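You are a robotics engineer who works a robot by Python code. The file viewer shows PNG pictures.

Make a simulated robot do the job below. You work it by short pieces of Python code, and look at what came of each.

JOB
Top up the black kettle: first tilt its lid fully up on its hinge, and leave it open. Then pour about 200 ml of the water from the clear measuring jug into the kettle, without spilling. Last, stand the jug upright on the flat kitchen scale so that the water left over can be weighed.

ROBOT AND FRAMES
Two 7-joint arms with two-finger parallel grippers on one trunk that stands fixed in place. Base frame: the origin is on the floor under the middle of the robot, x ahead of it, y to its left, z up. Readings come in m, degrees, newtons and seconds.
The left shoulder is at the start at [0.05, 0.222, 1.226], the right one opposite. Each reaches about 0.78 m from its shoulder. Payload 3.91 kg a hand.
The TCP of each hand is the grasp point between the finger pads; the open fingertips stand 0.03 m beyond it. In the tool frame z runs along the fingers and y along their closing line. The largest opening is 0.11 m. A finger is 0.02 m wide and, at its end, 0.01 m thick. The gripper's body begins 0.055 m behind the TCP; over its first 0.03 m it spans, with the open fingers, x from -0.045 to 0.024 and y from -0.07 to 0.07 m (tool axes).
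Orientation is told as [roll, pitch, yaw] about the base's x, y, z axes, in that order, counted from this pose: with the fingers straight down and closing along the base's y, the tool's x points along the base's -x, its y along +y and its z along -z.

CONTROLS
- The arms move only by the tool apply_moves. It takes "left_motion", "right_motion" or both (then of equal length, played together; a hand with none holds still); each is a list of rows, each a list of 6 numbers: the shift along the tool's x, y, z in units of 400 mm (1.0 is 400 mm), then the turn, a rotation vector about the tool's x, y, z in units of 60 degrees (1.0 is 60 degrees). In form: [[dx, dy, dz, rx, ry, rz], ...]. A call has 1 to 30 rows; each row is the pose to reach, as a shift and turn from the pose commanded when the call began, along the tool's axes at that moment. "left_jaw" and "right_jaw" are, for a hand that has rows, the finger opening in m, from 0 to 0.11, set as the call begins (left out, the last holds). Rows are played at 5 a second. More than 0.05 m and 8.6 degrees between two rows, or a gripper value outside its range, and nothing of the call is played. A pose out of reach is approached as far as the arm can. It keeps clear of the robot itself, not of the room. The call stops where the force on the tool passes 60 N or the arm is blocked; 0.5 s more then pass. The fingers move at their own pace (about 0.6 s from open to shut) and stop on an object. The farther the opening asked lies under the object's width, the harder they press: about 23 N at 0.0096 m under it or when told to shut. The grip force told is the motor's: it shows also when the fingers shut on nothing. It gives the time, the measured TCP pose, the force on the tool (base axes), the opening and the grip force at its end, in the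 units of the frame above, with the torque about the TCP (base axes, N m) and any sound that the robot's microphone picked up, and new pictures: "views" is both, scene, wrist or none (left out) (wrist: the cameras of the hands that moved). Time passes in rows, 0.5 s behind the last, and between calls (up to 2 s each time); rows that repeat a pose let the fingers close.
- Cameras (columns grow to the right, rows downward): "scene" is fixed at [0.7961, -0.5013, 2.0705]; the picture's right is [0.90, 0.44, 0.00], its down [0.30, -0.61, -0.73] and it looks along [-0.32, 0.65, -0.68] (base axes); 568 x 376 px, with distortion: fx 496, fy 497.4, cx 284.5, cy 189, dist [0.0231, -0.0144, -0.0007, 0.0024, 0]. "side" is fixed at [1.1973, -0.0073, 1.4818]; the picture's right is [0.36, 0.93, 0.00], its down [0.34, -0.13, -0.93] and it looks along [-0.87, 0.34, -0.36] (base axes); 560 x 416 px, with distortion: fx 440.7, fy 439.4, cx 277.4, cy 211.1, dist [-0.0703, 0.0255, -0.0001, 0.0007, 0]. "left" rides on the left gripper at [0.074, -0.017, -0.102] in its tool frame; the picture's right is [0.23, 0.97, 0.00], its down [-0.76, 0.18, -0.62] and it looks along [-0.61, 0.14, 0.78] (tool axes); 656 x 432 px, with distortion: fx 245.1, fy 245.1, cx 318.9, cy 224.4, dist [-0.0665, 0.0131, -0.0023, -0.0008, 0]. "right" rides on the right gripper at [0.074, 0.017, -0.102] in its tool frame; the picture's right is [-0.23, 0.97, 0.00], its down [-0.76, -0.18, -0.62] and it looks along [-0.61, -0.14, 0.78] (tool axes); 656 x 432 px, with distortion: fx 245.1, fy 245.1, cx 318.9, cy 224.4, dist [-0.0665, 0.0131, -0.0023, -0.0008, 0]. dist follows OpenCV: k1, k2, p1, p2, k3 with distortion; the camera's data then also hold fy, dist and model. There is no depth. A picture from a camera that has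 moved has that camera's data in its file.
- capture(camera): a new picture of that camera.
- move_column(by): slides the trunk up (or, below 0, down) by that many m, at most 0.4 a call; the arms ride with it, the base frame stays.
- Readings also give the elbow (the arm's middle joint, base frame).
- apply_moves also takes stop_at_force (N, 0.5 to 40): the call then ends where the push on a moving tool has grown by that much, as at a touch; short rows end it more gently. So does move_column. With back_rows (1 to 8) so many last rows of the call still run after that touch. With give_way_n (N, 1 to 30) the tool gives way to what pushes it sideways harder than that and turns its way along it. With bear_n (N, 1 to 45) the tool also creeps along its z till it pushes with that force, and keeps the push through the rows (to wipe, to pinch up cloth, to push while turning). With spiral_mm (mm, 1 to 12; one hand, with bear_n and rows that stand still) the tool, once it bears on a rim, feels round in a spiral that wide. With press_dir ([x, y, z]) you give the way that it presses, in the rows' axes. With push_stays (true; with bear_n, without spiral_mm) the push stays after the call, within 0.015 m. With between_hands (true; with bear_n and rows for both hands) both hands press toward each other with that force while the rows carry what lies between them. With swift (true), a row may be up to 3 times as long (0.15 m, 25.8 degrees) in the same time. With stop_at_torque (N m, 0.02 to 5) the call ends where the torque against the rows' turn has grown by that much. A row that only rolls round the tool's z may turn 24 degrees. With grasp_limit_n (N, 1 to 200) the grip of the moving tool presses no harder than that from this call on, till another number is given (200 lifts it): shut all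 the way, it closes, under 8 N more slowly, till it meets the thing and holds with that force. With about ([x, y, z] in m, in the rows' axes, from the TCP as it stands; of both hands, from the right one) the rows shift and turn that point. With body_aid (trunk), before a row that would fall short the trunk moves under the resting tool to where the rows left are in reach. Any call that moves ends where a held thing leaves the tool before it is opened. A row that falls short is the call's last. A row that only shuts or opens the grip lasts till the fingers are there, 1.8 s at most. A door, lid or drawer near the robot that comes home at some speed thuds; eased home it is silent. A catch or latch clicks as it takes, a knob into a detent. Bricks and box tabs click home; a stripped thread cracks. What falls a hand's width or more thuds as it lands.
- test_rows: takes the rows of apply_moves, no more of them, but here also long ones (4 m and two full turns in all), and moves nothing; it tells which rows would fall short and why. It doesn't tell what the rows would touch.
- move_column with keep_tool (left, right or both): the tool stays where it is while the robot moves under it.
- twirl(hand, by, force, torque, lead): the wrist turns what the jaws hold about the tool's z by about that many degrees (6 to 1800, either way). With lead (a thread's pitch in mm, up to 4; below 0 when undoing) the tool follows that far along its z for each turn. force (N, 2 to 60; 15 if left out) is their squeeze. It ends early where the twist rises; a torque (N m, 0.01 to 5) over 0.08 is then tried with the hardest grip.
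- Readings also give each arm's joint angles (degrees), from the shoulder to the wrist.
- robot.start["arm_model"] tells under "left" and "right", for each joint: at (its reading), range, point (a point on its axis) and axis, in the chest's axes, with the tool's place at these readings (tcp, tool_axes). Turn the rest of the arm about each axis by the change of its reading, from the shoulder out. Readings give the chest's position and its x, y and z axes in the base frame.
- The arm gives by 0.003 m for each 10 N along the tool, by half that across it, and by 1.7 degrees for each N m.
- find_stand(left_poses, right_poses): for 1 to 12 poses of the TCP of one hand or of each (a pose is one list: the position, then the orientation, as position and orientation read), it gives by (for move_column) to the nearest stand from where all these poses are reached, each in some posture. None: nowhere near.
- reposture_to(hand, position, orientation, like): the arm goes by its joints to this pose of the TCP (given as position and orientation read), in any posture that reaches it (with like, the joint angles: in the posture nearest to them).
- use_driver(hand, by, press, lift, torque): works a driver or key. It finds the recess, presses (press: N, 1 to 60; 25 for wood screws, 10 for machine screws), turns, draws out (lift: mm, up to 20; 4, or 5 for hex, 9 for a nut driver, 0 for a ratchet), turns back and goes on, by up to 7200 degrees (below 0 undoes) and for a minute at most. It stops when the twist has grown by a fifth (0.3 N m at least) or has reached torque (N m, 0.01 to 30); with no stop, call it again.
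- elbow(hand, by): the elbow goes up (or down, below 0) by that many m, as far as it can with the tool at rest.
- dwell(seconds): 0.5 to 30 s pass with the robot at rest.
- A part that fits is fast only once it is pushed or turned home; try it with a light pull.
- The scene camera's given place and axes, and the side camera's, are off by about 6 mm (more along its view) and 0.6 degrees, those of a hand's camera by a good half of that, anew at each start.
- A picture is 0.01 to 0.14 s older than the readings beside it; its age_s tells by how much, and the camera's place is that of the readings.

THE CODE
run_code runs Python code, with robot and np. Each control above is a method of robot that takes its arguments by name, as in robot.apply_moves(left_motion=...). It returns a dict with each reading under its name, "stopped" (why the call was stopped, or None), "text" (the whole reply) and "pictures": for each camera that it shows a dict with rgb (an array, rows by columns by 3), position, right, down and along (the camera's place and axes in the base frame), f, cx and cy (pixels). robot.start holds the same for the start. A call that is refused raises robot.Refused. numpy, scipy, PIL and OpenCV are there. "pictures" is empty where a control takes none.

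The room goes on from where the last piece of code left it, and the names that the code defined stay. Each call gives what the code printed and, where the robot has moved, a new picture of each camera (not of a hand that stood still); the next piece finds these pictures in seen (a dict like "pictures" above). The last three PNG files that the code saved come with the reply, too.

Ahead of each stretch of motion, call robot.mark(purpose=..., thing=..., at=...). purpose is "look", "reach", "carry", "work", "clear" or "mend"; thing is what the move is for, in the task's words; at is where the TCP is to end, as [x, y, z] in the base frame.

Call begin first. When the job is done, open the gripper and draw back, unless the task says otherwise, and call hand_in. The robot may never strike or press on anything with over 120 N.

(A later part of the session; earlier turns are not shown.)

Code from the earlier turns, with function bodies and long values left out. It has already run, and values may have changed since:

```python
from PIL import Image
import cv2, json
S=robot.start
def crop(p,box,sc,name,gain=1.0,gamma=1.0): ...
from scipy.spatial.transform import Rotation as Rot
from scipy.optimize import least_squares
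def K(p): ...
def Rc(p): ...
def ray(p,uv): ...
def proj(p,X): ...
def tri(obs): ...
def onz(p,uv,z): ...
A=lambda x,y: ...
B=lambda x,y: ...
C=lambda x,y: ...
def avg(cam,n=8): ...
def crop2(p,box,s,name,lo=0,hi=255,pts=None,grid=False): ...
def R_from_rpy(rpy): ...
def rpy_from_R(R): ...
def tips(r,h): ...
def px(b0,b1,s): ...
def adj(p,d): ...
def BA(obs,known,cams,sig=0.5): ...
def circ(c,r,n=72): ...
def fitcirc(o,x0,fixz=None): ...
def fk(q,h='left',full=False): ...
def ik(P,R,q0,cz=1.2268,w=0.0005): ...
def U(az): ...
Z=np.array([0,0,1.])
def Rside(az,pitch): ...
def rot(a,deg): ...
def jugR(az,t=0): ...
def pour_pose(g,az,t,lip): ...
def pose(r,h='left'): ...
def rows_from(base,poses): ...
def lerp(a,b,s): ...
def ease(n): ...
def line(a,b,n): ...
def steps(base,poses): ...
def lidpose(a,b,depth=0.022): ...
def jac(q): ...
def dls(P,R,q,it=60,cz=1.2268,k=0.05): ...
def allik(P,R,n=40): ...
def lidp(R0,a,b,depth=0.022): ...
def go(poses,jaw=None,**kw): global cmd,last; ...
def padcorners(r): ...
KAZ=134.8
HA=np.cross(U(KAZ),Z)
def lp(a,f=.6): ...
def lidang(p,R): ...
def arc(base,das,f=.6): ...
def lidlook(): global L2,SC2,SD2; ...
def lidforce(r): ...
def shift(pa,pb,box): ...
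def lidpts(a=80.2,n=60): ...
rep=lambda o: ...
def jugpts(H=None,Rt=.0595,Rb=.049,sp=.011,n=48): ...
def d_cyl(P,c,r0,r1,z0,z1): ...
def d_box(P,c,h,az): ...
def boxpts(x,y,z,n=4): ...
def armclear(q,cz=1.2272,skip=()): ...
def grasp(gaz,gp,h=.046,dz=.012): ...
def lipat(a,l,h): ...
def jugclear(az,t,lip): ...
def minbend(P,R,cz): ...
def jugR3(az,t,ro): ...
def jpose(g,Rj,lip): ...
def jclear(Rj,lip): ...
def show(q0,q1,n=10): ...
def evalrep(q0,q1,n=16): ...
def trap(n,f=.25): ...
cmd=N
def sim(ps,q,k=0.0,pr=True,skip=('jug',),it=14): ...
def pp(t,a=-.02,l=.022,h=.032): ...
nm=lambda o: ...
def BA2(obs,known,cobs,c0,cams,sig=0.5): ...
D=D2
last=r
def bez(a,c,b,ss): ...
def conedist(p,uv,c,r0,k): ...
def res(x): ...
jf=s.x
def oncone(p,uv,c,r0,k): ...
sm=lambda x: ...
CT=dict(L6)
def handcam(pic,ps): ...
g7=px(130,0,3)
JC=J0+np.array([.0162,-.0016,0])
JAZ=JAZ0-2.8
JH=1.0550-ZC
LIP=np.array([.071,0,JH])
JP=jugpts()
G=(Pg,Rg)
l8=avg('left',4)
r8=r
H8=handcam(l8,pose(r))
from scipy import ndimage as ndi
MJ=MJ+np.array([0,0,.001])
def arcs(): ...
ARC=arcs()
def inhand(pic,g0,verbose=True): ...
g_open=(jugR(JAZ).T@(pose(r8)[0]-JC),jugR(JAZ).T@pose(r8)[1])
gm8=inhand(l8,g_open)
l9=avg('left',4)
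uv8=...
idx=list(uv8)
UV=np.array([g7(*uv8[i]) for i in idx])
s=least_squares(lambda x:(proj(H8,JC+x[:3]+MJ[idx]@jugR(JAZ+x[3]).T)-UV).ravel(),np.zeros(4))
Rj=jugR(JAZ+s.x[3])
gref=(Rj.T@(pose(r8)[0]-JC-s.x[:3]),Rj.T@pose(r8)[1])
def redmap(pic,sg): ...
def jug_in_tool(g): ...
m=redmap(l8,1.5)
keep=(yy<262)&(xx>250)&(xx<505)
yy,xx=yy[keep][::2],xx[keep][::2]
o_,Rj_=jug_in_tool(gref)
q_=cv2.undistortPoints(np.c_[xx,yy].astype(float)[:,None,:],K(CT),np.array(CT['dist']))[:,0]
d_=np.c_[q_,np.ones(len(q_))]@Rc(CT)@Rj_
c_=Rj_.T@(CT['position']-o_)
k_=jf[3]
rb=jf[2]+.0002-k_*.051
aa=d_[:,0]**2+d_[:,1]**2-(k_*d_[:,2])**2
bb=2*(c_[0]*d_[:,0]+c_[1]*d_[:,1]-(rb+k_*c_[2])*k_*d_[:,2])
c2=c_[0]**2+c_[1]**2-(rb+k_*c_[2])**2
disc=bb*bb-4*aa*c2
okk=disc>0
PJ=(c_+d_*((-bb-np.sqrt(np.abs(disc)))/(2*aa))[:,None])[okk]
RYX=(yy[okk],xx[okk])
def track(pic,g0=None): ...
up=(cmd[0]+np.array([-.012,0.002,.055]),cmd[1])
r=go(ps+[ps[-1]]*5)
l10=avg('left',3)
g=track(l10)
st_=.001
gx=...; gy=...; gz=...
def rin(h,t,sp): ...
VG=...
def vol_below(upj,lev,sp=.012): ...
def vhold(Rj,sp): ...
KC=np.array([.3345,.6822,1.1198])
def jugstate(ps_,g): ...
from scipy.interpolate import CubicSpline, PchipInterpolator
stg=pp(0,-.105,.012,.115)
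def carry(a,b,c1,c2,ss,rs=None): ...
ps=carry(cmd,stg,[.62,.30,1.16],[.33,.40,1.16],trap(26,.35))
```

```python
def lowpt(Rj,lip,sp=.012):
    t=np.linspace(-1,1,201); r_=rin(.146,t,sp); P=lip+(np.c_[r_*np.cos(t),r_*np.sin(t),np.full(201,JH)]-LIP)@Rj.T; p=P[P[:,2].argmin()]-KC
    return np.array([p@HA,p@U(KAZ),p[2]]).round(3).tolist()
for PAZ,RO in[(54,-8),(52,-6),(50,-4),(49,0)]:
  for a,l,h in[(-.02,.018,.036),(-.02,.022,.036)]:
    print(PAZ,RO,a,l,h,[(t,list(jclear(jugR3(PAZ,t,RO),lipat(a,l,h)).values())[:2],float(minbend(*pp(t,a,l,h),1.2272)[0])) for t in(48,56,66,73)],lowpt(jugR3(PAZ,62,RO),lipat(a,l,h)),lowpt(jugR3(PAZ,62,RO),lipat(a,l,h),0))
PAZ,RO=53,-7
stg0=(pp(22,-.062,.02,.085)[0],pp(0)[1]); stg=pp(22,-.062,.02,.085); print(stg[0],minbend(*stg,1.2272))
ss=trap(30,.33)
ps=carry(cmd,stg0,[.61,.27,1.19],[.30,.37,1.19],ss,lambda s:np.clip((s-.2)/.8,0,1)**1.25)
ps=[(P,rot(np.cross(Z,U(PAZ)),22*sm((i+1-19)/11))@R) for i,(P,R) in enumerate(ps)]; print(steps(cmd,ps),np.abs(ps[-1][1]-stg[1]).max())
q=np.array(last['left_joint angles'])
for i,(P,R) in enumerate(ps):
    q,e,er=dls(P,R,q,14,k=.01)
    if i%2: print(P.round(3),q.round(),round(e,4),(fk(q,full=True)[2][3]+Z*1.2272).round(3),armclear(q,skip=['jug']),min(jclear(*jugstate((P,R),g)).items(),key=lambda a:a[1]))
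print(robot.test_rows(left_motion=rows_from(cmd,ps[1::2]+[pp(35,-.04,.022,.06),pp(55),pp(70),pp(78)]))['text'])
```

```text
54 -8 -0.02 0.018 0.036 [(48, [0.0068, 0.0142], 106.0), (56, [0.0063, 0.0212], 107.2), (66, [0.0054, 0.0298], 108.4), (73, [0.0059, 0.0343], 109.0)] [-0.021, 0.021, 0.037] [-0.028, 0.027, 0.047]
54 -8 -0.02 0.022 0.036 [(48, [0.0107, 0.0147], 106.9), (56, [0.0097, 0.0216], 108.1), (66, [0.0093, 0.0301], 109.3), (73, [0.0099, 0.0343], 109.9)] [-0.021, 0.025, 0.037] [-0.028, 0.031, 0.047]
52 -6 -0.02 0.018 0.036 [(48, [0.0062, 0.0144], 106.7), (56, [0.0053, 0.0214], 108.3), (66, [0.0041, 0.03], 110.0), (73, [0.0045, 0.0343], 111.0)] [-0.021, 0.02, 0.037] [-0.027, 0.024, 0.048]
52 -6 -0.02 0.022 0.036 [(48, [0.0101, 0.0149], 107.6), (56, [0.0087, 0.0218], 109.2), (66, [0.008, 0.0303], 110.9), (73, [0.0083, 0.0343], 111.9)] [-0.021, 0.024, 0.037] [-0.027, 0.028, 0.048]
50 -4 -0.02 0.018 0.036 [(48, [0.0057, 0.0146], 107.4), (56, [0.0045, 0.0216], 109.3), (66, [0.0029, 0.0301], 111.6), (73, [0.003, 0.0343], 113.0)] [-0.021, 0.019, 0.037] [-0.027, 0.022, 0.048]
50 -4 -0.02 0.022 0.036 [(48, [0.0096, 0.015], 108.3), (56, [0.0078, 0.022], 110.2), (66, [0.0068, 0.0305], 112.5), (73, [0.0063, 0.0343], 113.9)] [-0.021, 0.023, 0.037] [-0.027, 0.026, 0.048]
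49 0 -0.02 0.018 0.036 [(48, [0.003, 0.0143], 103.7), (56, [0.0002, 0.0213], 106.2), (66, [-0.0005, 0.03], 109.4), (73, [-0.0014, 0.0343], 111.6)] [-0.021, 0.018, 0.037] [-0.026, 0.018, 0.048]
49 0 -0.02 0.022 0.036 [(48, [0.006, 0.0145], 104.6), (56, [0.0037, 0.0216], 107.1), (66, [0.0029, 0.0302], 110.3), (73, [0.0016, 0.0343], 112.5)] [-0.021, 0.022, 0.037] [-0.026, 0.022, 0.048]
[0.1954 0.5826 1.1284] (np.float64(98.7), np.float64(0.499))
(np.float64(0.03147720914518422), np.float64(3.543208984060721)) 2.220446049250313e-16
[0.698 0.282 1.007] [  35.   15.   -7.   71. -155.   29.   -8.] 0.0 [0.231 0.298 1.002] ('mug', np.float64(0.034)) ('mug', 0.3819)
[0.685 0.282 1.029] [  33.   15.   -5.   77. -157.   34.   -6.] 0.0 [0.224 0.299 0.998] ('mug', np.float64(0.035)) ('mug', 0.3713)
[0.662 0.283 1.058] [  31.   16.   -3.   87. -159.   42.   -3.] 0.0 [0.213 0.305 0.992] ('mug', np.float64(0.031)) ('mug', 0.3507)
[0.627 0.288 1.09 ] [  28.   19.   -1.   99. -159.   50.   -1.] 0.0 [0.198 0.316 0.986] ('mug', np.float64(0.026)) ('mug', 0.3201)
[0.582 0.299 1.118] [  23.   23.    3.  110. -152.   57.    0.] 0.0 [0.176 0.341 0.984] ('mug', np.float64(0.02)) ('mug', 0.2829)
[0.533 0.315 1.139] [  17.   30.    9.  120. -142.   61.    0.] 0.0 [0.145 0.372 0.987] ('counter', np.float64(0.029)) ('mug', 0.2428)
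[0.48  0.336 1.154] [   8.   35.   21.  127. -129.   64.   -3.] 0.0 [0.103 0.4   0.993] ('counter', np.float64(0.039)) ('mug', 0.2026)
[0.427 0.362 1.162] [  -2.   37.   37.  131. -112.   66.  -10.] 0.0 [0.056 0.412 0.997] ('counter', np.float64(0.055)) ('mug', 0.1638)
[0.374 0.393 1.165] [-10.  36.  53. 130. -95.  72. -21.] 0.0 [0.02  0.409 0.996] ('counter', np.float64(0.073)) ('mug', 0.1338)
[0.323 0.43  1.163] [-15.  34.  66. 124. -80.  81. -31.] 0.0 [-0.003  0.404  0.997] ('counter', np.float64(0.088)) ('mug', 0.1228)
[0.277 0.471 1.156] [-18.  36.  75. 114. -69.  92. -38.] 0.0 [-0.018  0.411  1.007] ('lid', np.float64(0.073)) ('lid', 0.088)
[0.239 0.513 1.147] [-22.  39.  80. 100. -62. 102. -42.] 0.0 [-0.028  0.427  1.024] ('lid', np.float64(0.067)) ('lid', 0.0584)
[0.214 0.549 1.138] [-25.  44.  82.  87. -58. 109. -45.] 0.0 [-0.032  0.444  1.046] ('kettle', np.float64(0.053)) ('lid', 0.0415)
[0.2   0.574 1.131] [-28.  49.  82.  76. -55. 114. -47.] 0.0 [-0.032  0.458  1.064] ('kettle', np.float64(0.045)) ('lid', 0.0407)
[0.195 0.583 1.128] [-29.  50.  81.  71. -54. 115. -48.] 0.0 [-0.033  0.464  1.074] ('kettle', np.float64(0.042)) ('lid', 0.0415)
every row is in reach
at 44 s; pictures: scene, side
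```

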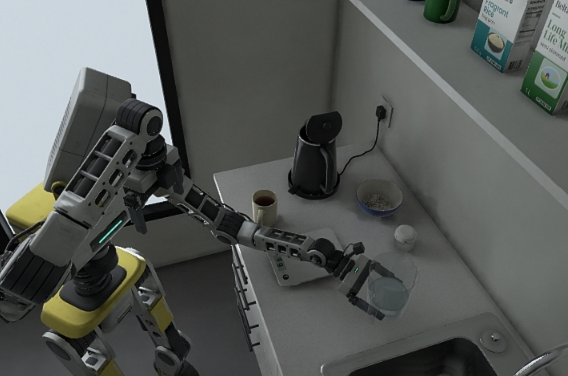

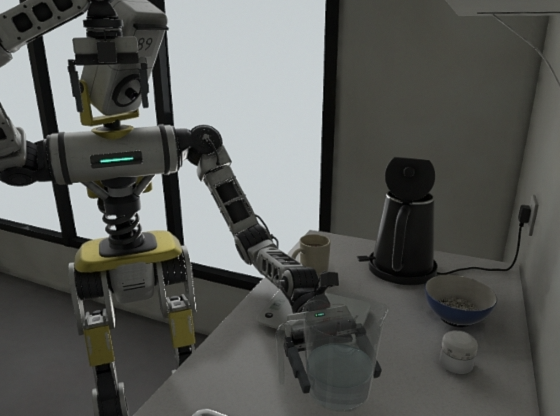

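```python
robot.mark(purpose='carry',thing='clear measuring jug',at=list(map(float,stg[0])))
r=go(ps); r11=r; print(r['left_elbow'],r['chest position'])
def report(r,n=3):
    global g,lN,HN
    lN=avg('left',n); g=track(lN,g); HN=handcam(lN,pose(r))
    Rj,lip=jugstate(pose(r),g); v=lip-KC
    print('tilt',np.degrees(np.arccos(Rj[2,2])).round(2),'az',np.degrees(np.arctan2(Rj[1,2],Rj[0,2])).round(1),'lip a,l,h',np.array([v@HA,v@U(KAZ),v[2]]).round(4),jclear(Rj,lip),'holds',round(vhold(Rj,.012)),round(vhold(Rj,0)))
    return Rj,lip
def views(r,Rj,lip,n=4):
    global SDn,SCn
    SDn=adj(avg('side',n),D['side']); SCn=adj(avg('scene',n),D['scene'])
    rimw=lip+(JP[15*48:16*48]-LIP)@Rj.T
    pts=[rimw,circ(KC,.0584,36)]
    crop2(SDn,(310,110,460,250),7,'a.png',0,130,pts=pts)
    crop2(SCn,(240,85,360,200),8,'b.png',0,130,pts=pts)
    crop2(HN,(0,0,656,330),1.8,'c.png',0,160,pts=[lidpts(),circ(KC,.0584,36)])
Rj,lip=report(r); views(r,Rj,lip)
```

```text
t 50.5 stop None pos [0.1951 0.583  1.1293] err mm [-0.3  0.4  0.9] deg [-0.1  0.3  0.1] F [-0.7, -0.3, -4.9] T [0.04, 0.06, 0.0] open 0.1085 23.1 q [-44.4, 51.9, 79.4, 71.6, -43.1, 107.5, -54.9]
{"left joints allow a turn about the tool's z of": [120.0, -230.0]}
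[-0.0671, 0.4672, 1.1054] [-0.0002, -0.0007, 1.2273]
rms 0.092 lip shift mm [ 0.2  0.2 -0.3] grip shift [0.3 0.3 0.1] turn [-0.21  0.37  0.03]
tilt 22.33 az 52.4 lip a,l,h [-0.0617  0.0201  0.0852] {'lid': 0.0414, 'kettle': 0.0507, 'mug': 0.1013, 'switch': 0.1364} holds 968 1010
at 51 s; pictures: scene, left, side, a.png, b.png, c.png
```

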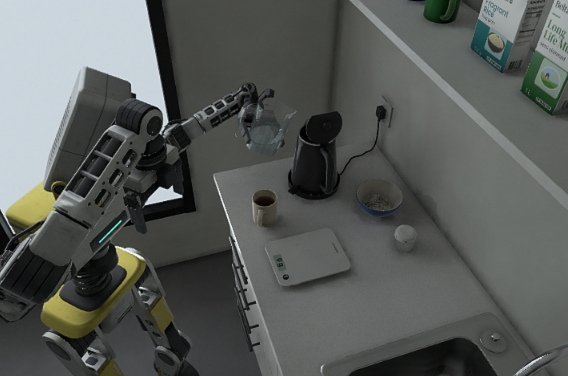

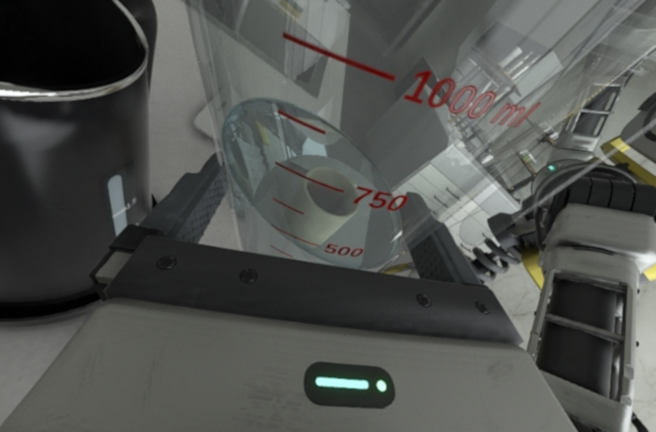

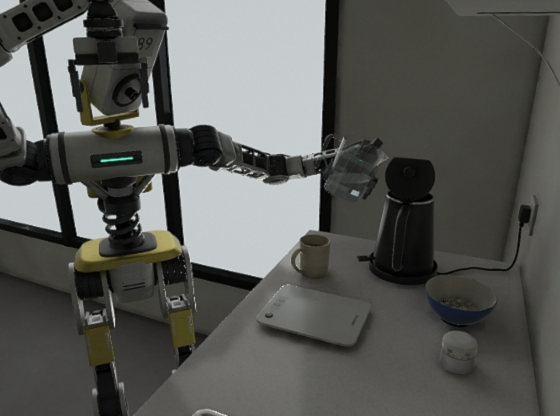

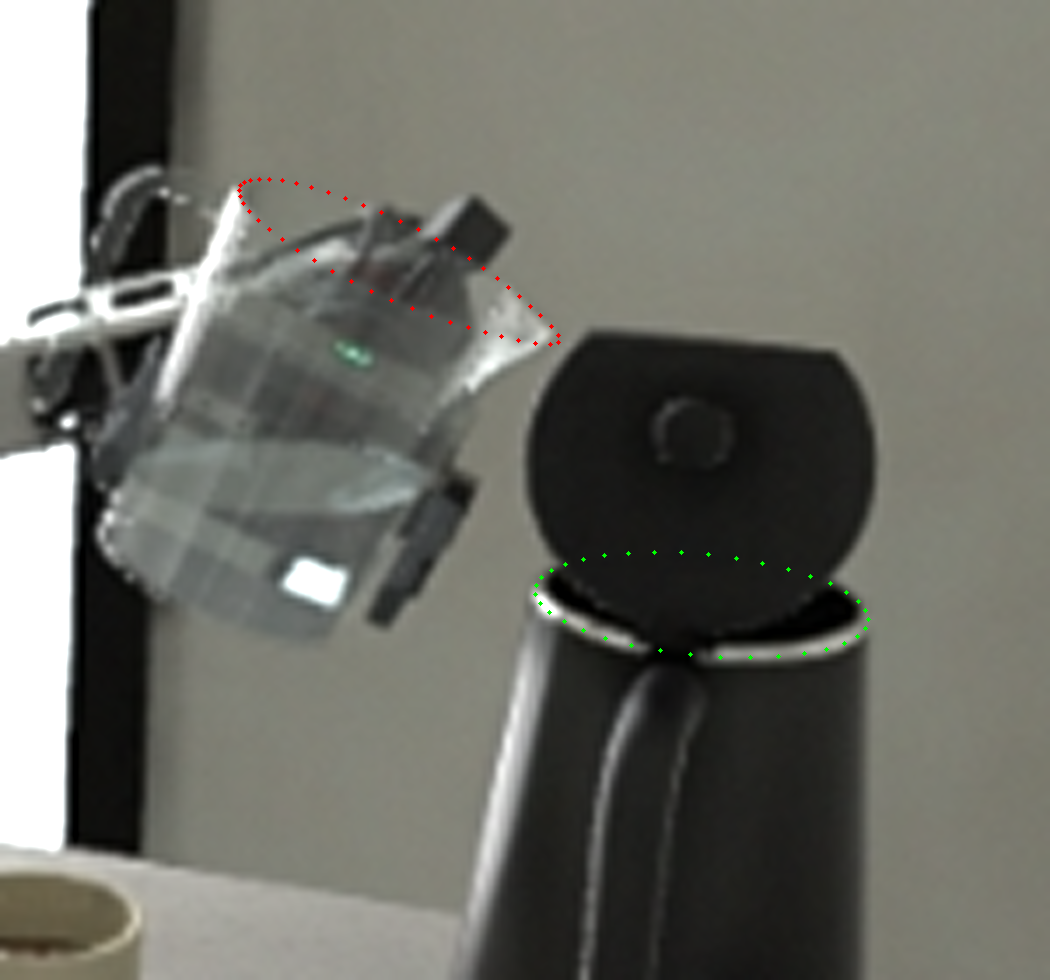

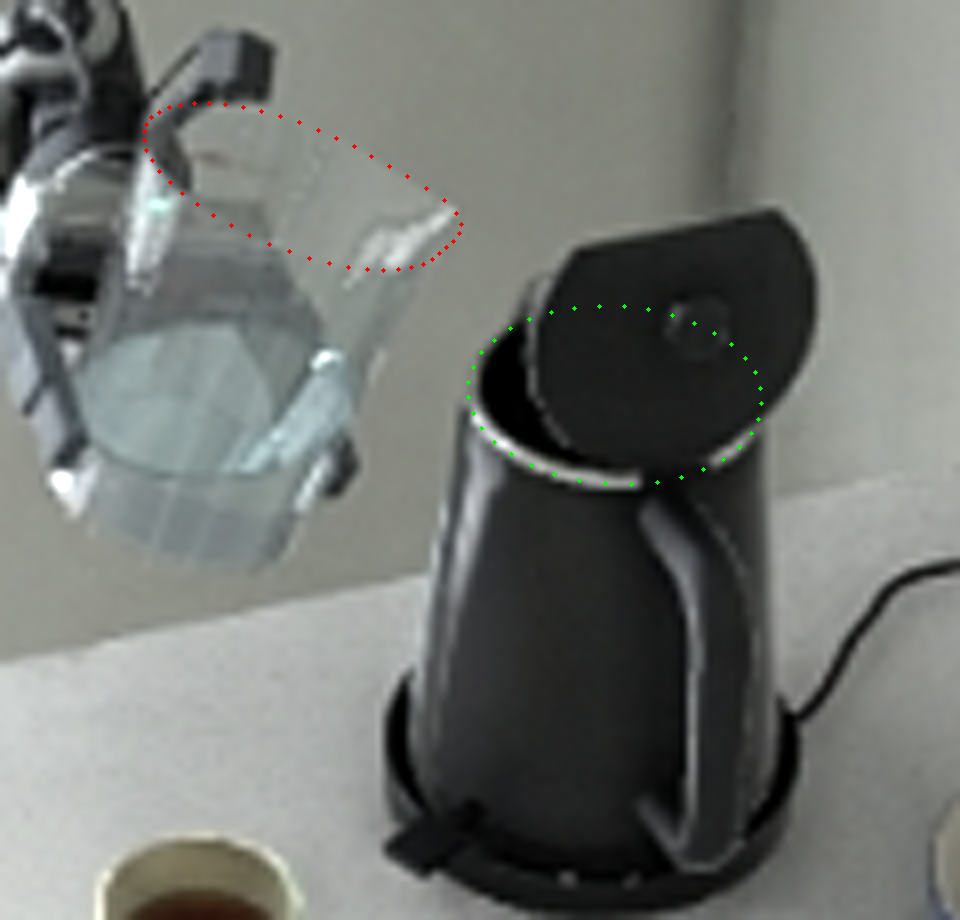

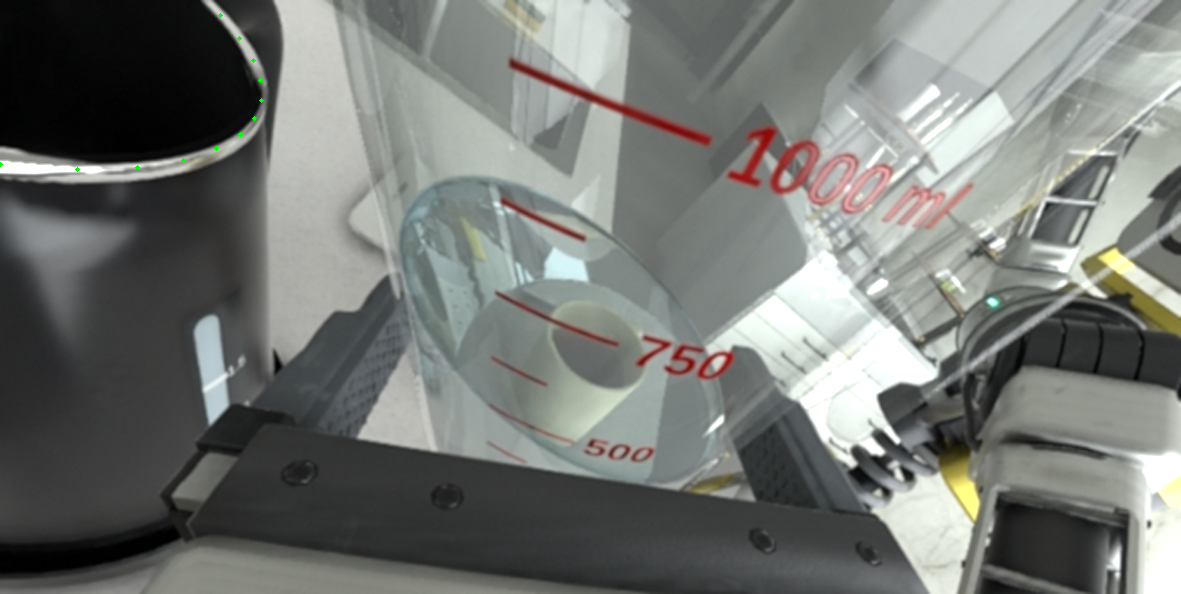

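```python
A_,L_,H_=-.019,.023,.040
def ppath(a,b,ss): return [pp(*(np.array(a)+(np.array(b)-np.array(a))*s)) for s in ss]
cur=(22,-.062,.02,.085); nxt=(47,A_,L_,H_)
ps=ppath(cur,nxt,trap(13,.4)); print(steps(cmd,ps),[list(jclear(*jugstate(p_,g)).values())[:2] for p_ in ps[::2]])
sim(ps[::4],np.array(last['left_joint angles']),.02)
robot.mark(purpose='work',thing='pour water from the clear measuring jug into the kettle',at=list(map(float,pp(66,A_,L_,.03)[0])))
r=go(ps,stop_at_force=3); cur=nxt; r12=r
w0=robot.dwell(seconds=4); print(w0['left_mean force'],w0['right_mean force'],w0['left_wrist_torque'])
Rj,lip=report(w0); views(w0,Rj,lip); l12=lN
```

```text
(np.float64(0.0028435244910170027), np.float64(2.7042214126602926)) [[0.0409, 0.05], [0.0364, 0.0464], [0.029, 0.0404], [0.0218, 0.0327], [0.0157, 0.0249], [0.0119, 0.0187], [0.0109, 0.0163]]
[0.196 0.583 1.128] [-44.  52.  79.  71. -43. 107. -55.] 0.0 [-0.064  0.469  1.104] ('kettle', np.float64(0.042))
[0.199 0.586 1.129] [-45.  54.  77.  68. -41. 108. -49.] 0.0 [-0.059  0.474  1.111] ('kettle', np.float64(0.041))
[0.206 0.592 1.132] [-45.  57.  75.  64. -37. 110. -41.] 0.0 [-0.049  0.483  1.121] ('kettle', np.float64(0.037))
[0.21  0.597 1.135] [-45.  59.  73.  60. -35. 110. -36.] 0.0 [-0.041  0.488  1.127] ('kettle', np.float64(0.035))
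t 53.5 stop None pos [0.2103 0.6    1.1353] err mm [-0.2  2.7  0.6] deg [ 0.3  0.1 -0.1] F [0.0, 0.9, -4.1] T [-0.02, 0.08, 0.04] open 0.1085 23.3 q [-45.5, 59.5, 72.8, 60.3, -34.5, 110.2, -36.8]
{"left joints allow a turn about the tool's z of": [140.0, -220.0]}
[0.04, -0.05, -4.91] [-0.05, 0.02, -0.03] [0.01, 0.14, 0.03]
rms 0.101 lip shift mm [ 0.1  0.3 -0.2] grip shift [0.2 0.3 0.1] turn [-0.22  0.29  0.03]
tilt 47.13 az 52.9 lip a,l,h [-0.0198  0.0222  0.0404] {'lid': 0.0104, 'kettle': 0.0173, 'mug': 0.1082, 'switch': 0.1356} holds 557 666
at 58 s; pictures: scene, left, side, a.png, b.png, c.png
```

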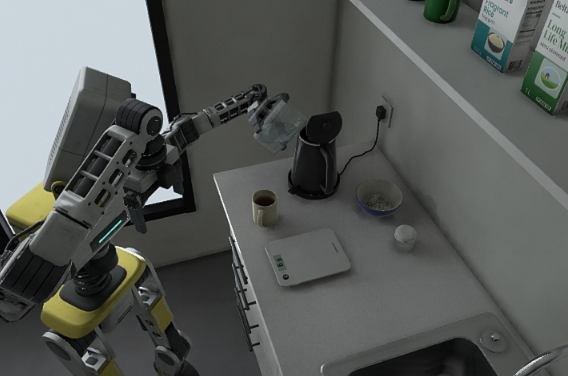

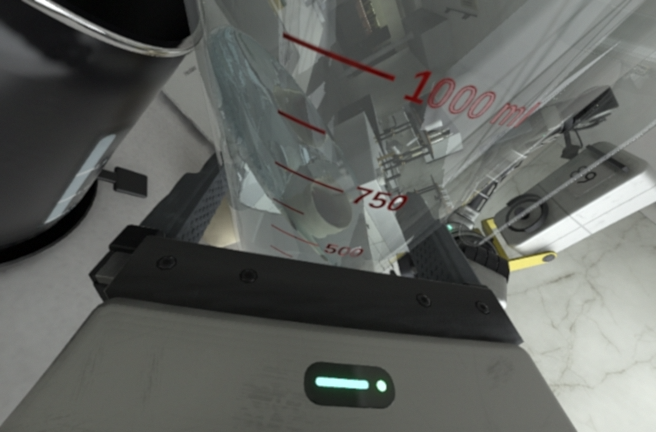

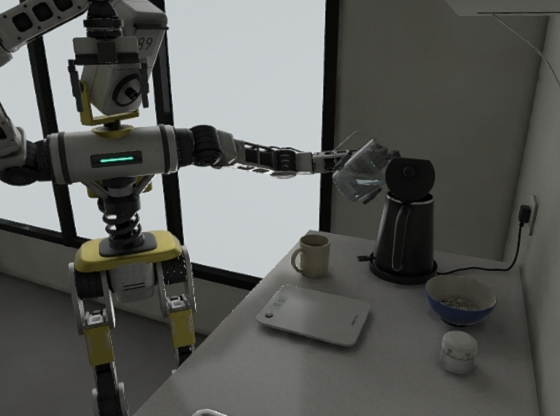

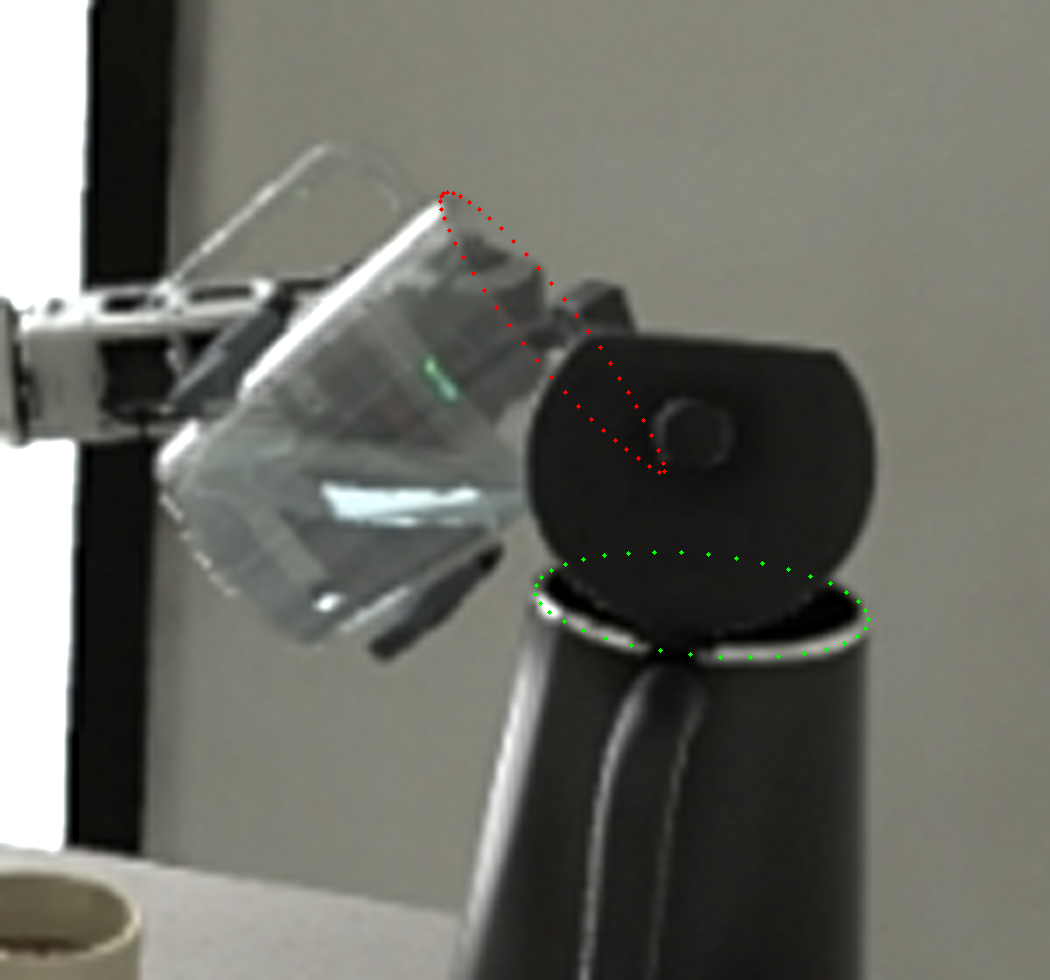

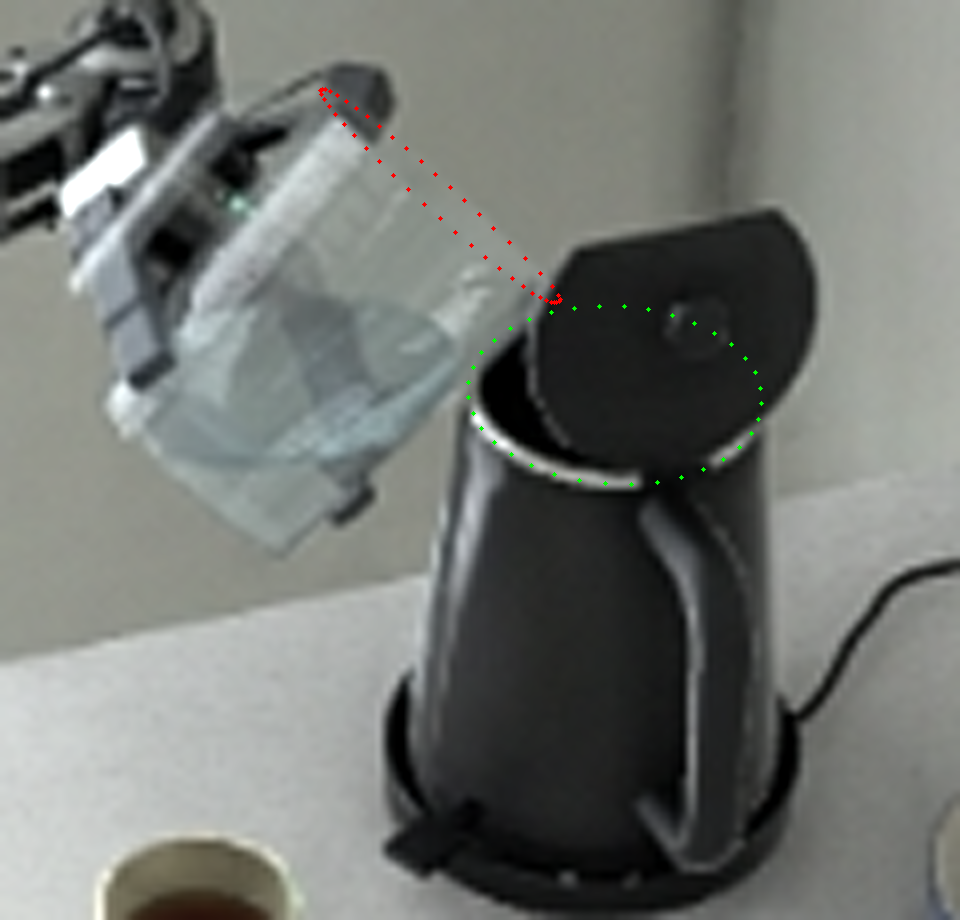

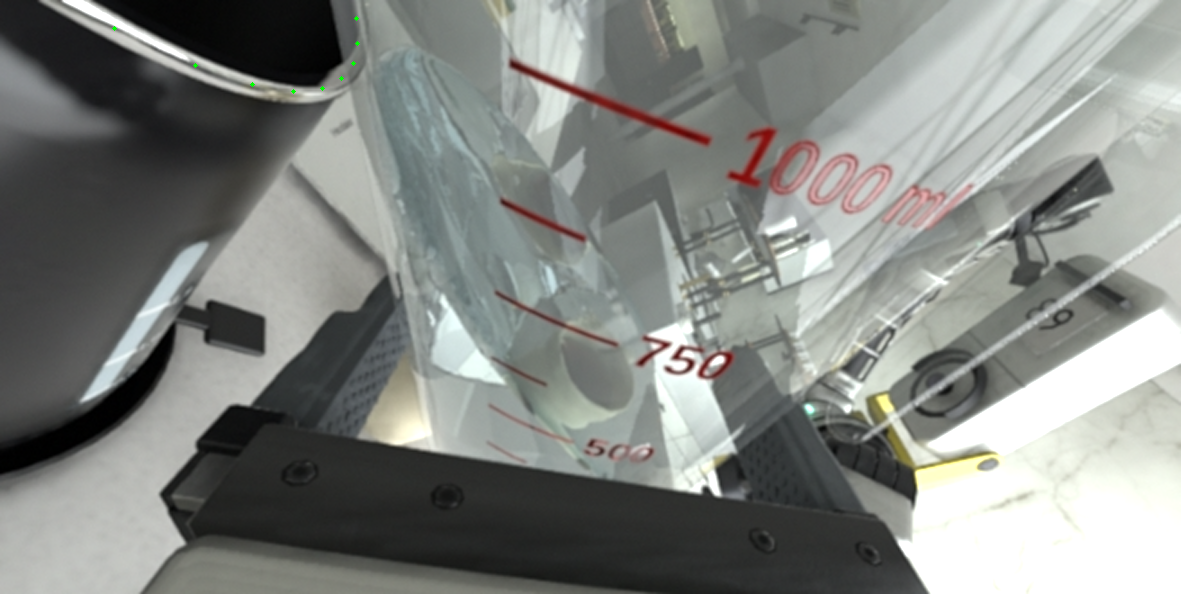

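```python
TK=np.array([47,54,62,68,80.]); AK=PchipInterpolator(TK,[[-.019,.023,.040],[-.013,.0235,.036],[-.012,.0235,.029],[-.012,.0235,.025],[-.012,.0235,.023]])
pt=lambda t:pp(t,*AK(t))
print([(t,list(jclear(*jugstate(pt(t),g)).values())[:2]) for t in(50,54,58,62,66,70,74)])
ts=np.r_[47.6,49,50.6,52.1,53.4,54.4,np.linspace(55.2,63,14)]
ps=[pt(t) for t in ts]
r=go(ps+[ps[-1]]*3,views='both'); tcur=63
pa=r['pictures']; sdp=robot.capture(camera='side')['pictures']['side']
w1=robot.dwell(seconds=1.5); print(w1['time'],w1['left_mean force'],w1['left_wrist_torque'],[k for k in w1 if k not in S])
Rj,lip=report(w1,2); views(w1,Rj,lip,2)
crop2(pa['scene'],(240,85,360,235),7,'a.png',0,130)
```

```text
[(50, [0.01, 0.0159]), (54, [0.0096, 0.0163]), (58, [0.0094, 0.0171]), (62, [0.0098, 0.0177]), (66, [0.0106, 0.0183]), (70, [0.011, 0.0203]), (74, [0.0115, 0.0218])]
t 62.4 stop None pos [0.2147 0.6009 1.1597] err mm [ 0.7 -0.1  0.7] deg [-0.1 -0.2 -0.2] F [0.7, -0.6, -5.2] T [-0.04, 0.16, -0.03] open 0.1085 23.1 q [-47.3, 62.3, 72.9, 57.4, -27.8, 111.1, -20.3]
{'left_mean force': [-0.05, -0.1, -4.26], 'right_mean force': [-0.08, 0.07, -0.01], "left joints allow a turn about the tool's z of": [160.0, -200.0]}
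64.8 [0.17, -0.1, -4.14] [-0.02, 0.13, 0.0] ['left_mean force', 'right_mean force']
rms 0.107 lip shift mm [ 0.2  0.2 -0.4] grip shift [0.4 0.3 0.1] turn [-0.26  0.46  0.04]
tilt 62.95 az 53.1 lip a,l,h [-0.0115  0.0226  0.0292] {'lid': 0.0093, 'kettle': 0.0186, 'mug': 0.1274, 'switch': 0.1609} holds 202 325
Traceback (most recent call last):
  File "code45", line 10, in <module>
    Rj,lip=report(w1,2); views(w1,Rj,lip,2)
                         ~~~~~^^^^^^^^^^^^^
  File "code43", line 17, in views
    crop2(HN,(0,0,656,330),1.8,'c.png',0,160,pts=[lidpts(),circ(KC,.0584,36)])
    ~~~~~^^^^^^^^^^^^^^^^^^^^^^^^^^^^^^^^^^^^^^^^^^^^^^^^^^^^^^^^^^^^^^^^^^^^^
  File "code3", line 20, in crop2
    cv2.circle(a,(int(round((u+.5-box[0])*s)),int(round((v+.5-box[1])*s))),2 if len(np.atleast_2d(P))>3 else 4,cols[i%6],-1)
    ~~~~~~~~~~^^^^^^^^^^^^^^^^^^^^^^^^^^^^^^^^^^^^^^^^^^^^^^^^^^^^^^^^^^^^^^^^^^^^^^^^^^^^^^^^^^^^^^^^^^^^^^^^^^^^^^^^^^^^^^
cv2.error: OpenCV(4.12.0) :-1: error: (-5:Bad argument) in function 'circle'
> Overload resolution failed:
>  - Can't parse 'center'. Sequence item with index 0 has a wrong type
>  - Can't parse 'center'. Sequence item with index 0 has a wrong type
at 68 s; pictures: scene, left, side, a.png, b.png
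```

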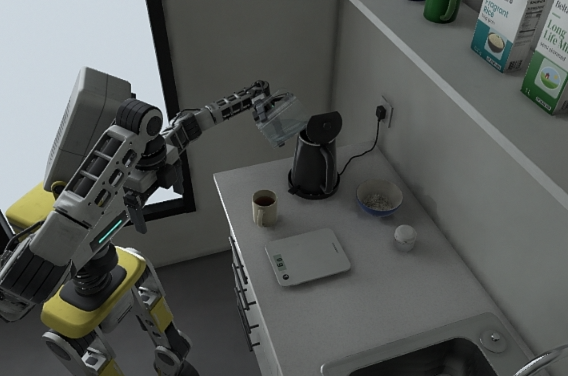

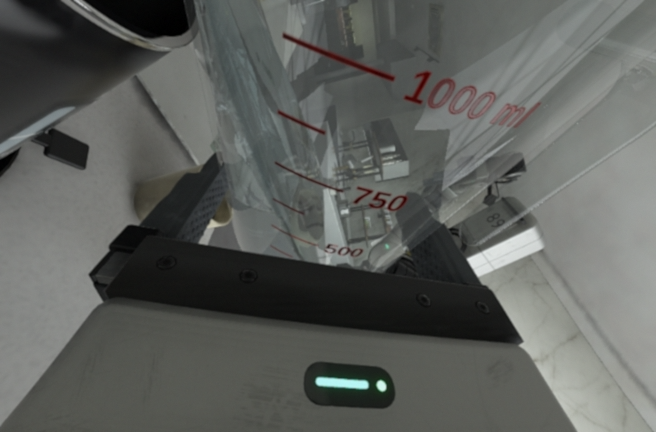

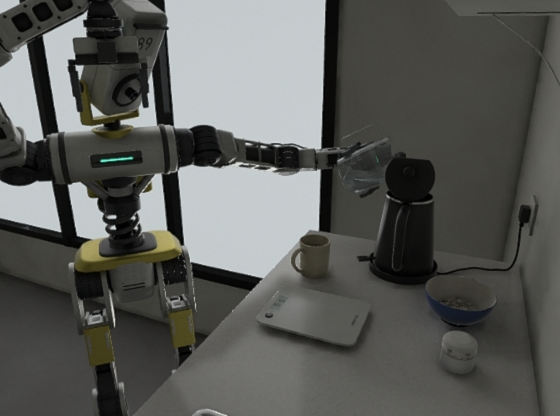

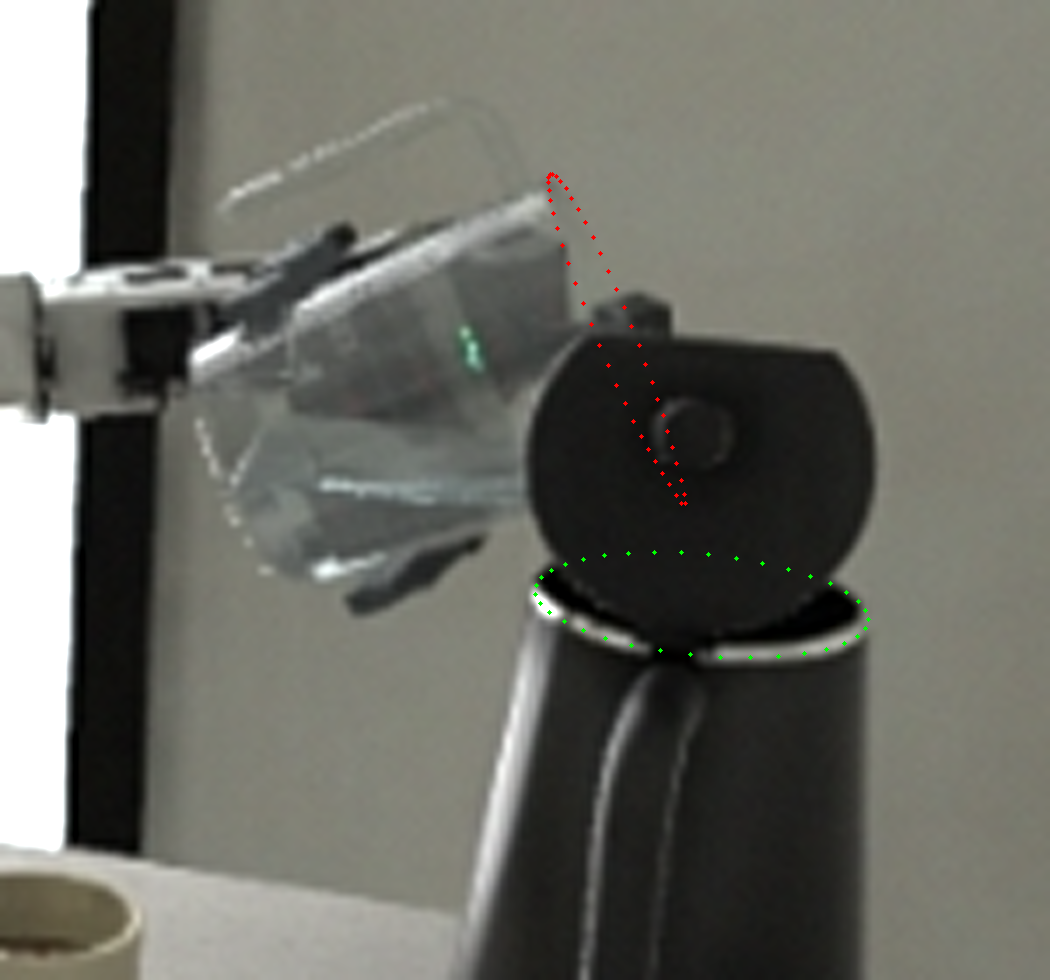

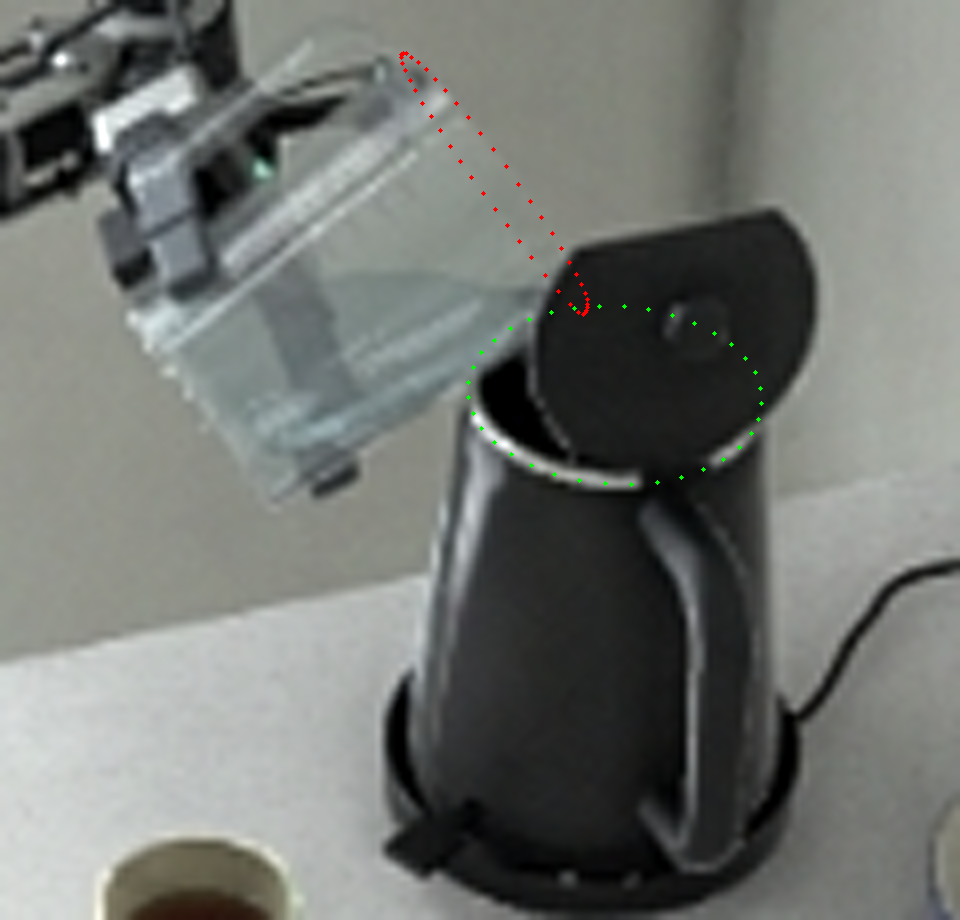

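```python
def views(r,Rj,lip,n=2):
    global SDn,SCn
    SDn=adj(avg('side',n),D['side']); SCn=adj(avg('scene',n),D['scene'])
    crop2(SDn,(310,110,460,300),5,'a.png',0,130); crop2(SCn,(240,85,360,235),7,'b.png',0,130)
w1b=robot.dwell(seconds=2.5); gone=(4.91+w1b['left_mean force'][2])/9.81*1000; print(w1b['left_mean force'],gone)
tn=63+max(0,(170-gone))/19; print('next',tn)
n=int(np.ceil((tn-63)/.5)); ps=[pt(t) for t in np.linspace(63,tn,n+1)[1:]]
r=go(ps+[ps[-1]]*4); tcur=tn
w2=robot.dwell(seconds=2); print(w2['time'],w2['left_mean force'])
w2b=robot.dwell(seconds=3); print(w2b['time'],w2b['left_mean force'],(4.91+w2b['left_mean force'][2])/9.81*1000)
Rj,lip=report(w2b,2); views(w2b,Rj,lip,2); l13=lN
```

```text
[-0.08, -0.03, -3.88] 104.9949031600408
next 66.42132088631364
t 75.7 stop None pos [0.2155 0.6026 1.1648] err mm [1.2 0.9 0.7] deg [-0.2  0.1  0.2] F [0.1, -0.2, -3.4] T [0.0, 0.08, 0.01] open 0.1084 23.0 q [-48.0, 62.7, 73.2, 57.1, -26.4, 111.1, -16.4]
{'left_mean force': [-0.01, 0.27, -3.85], 'right_mean force': [0.2, 0.21, 0.0], "left joints allow a turn about the tool's z of": [160.0, -190.0]}
77.9 [0.16, 0.12, -3.38]
81.2 [0.08, 0.17, -3.34] 160.0407747196738
rms 0.107 lip shift mm [ 0.2  0.2 -0.4] grip shift [0.3 0.3 0.1] turn [-0.26  0.46  0.05]
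tilt 66.63 az 53.2 lip a,l,h [-0.0106  0.0237  0.026 ] {'lid': 0.0107, 'kettle': 0.0186, 'mug': 0.1322, 'switch': 0.1668} holds 137 252
at 84 s; pictures: scene, left, side, a.png, b.png
```

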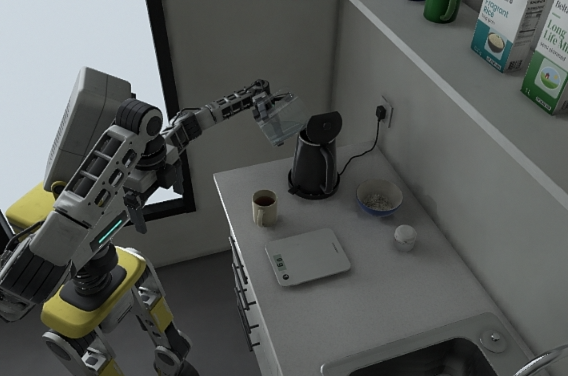

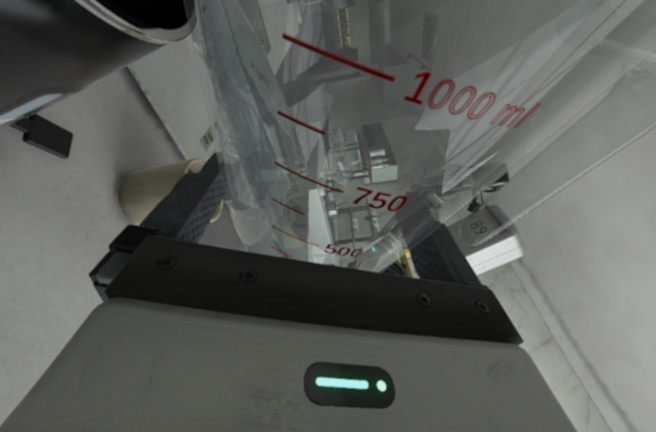

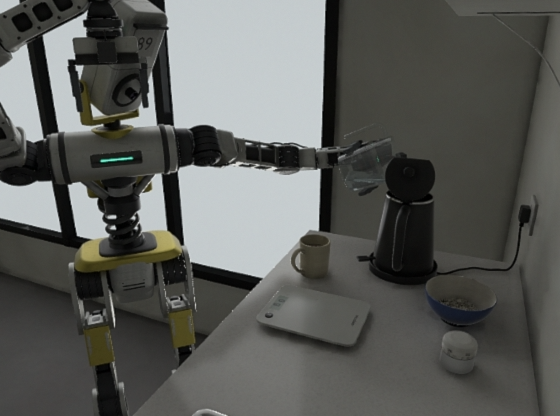

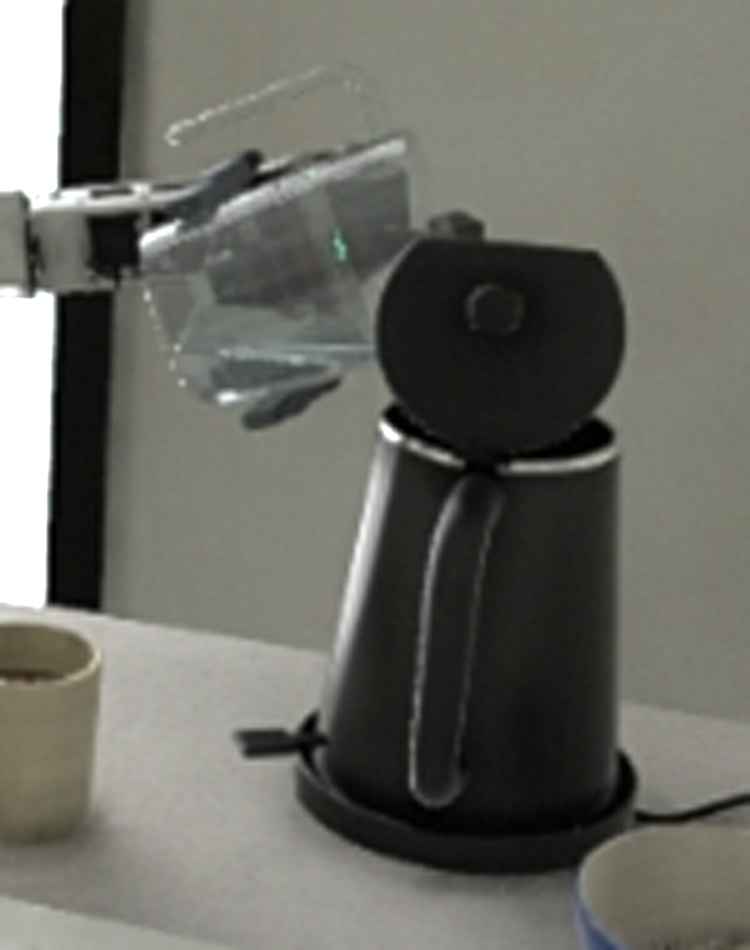

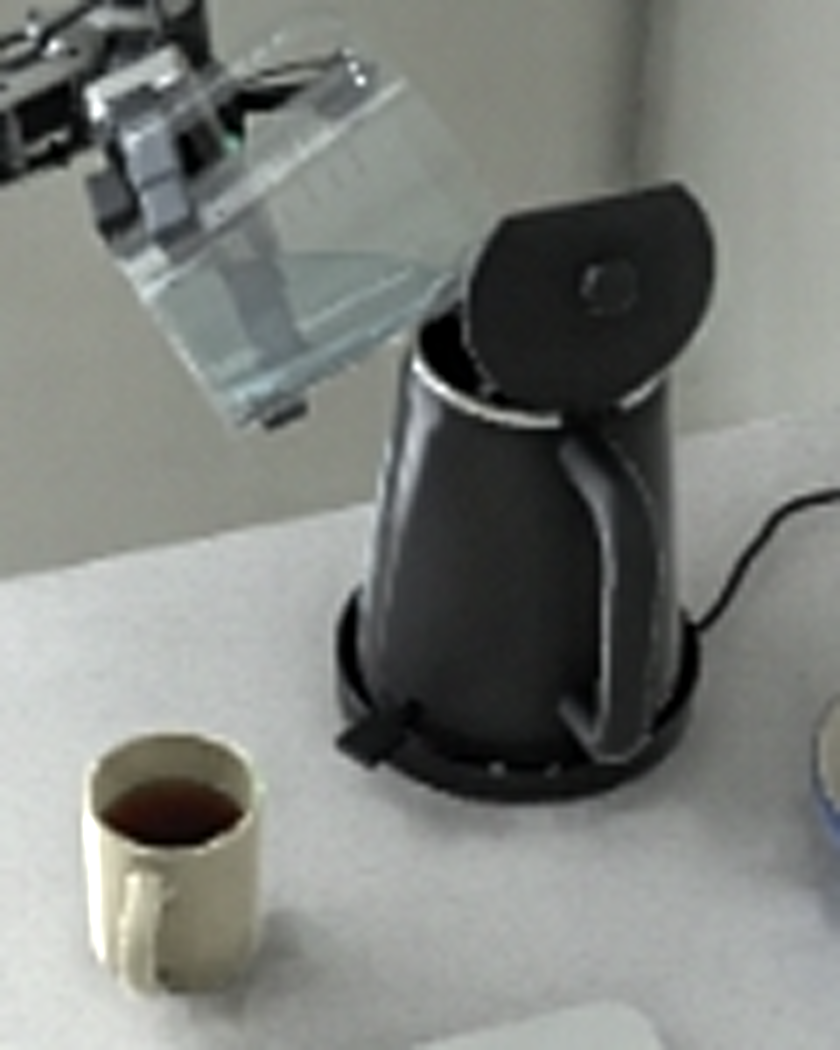

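```python
from scipy.optimize import brentq
def waterline(Rj,lip,V):
    upj=Rj.T@Z; lev=brentq(lambda l:vol_below(upj,l)-V,-.08,.16,xtol=1e-5); t=np.linspace(-np.pi,np.pi,240)
    c=np.cos(t)*upj[0]+np.sin(t)*upj[1]; r0=.0506-.0661*.05; h=(lev-r0*c)/(upj[2]+.0661*c); r_=r0+.0661*h; k=(h>.004)&(h<.146)
    return lip+(np.c_[r_*np.cos(t),r_*np.sin(t),h][k]-LIP)@Rj.T
lA=avg('left',4); HA_=handcam(lA,pose(w2b))
crop2(HA_,(180,0,330,270),4,'a.png',40,160,pts=[waterline(Rj,lip,V) for V in(170,200)])
crop2(HA_,(180,0,330,270),4,'b.png',40,160)
Rj0,lip0=jugstate(pose(w0),g)
crop2(handcam(l12,pose(w0)),(180,0,380,270),4,'c.png',40,160,pts=[waterline(Rj0,lip0,V)[::2] for V in(354,)])
ims=[Image.open(n) for n in('a.png','b.png')]; W=Image.new('RGB',(1200,1080));W.paste(ims[0],(0,0));W.paste(ims[1],(600,0));W.save('a.png')
crop2(adj(avg('scene',6),D['scene']),(250,100,315,155),14,'b.png',50,140,pts=[waterline(Rj,lip,V)[::3] for V in(160,220)])
```

```text
at 91 s; pictures: c.png, a.png, b.png
```

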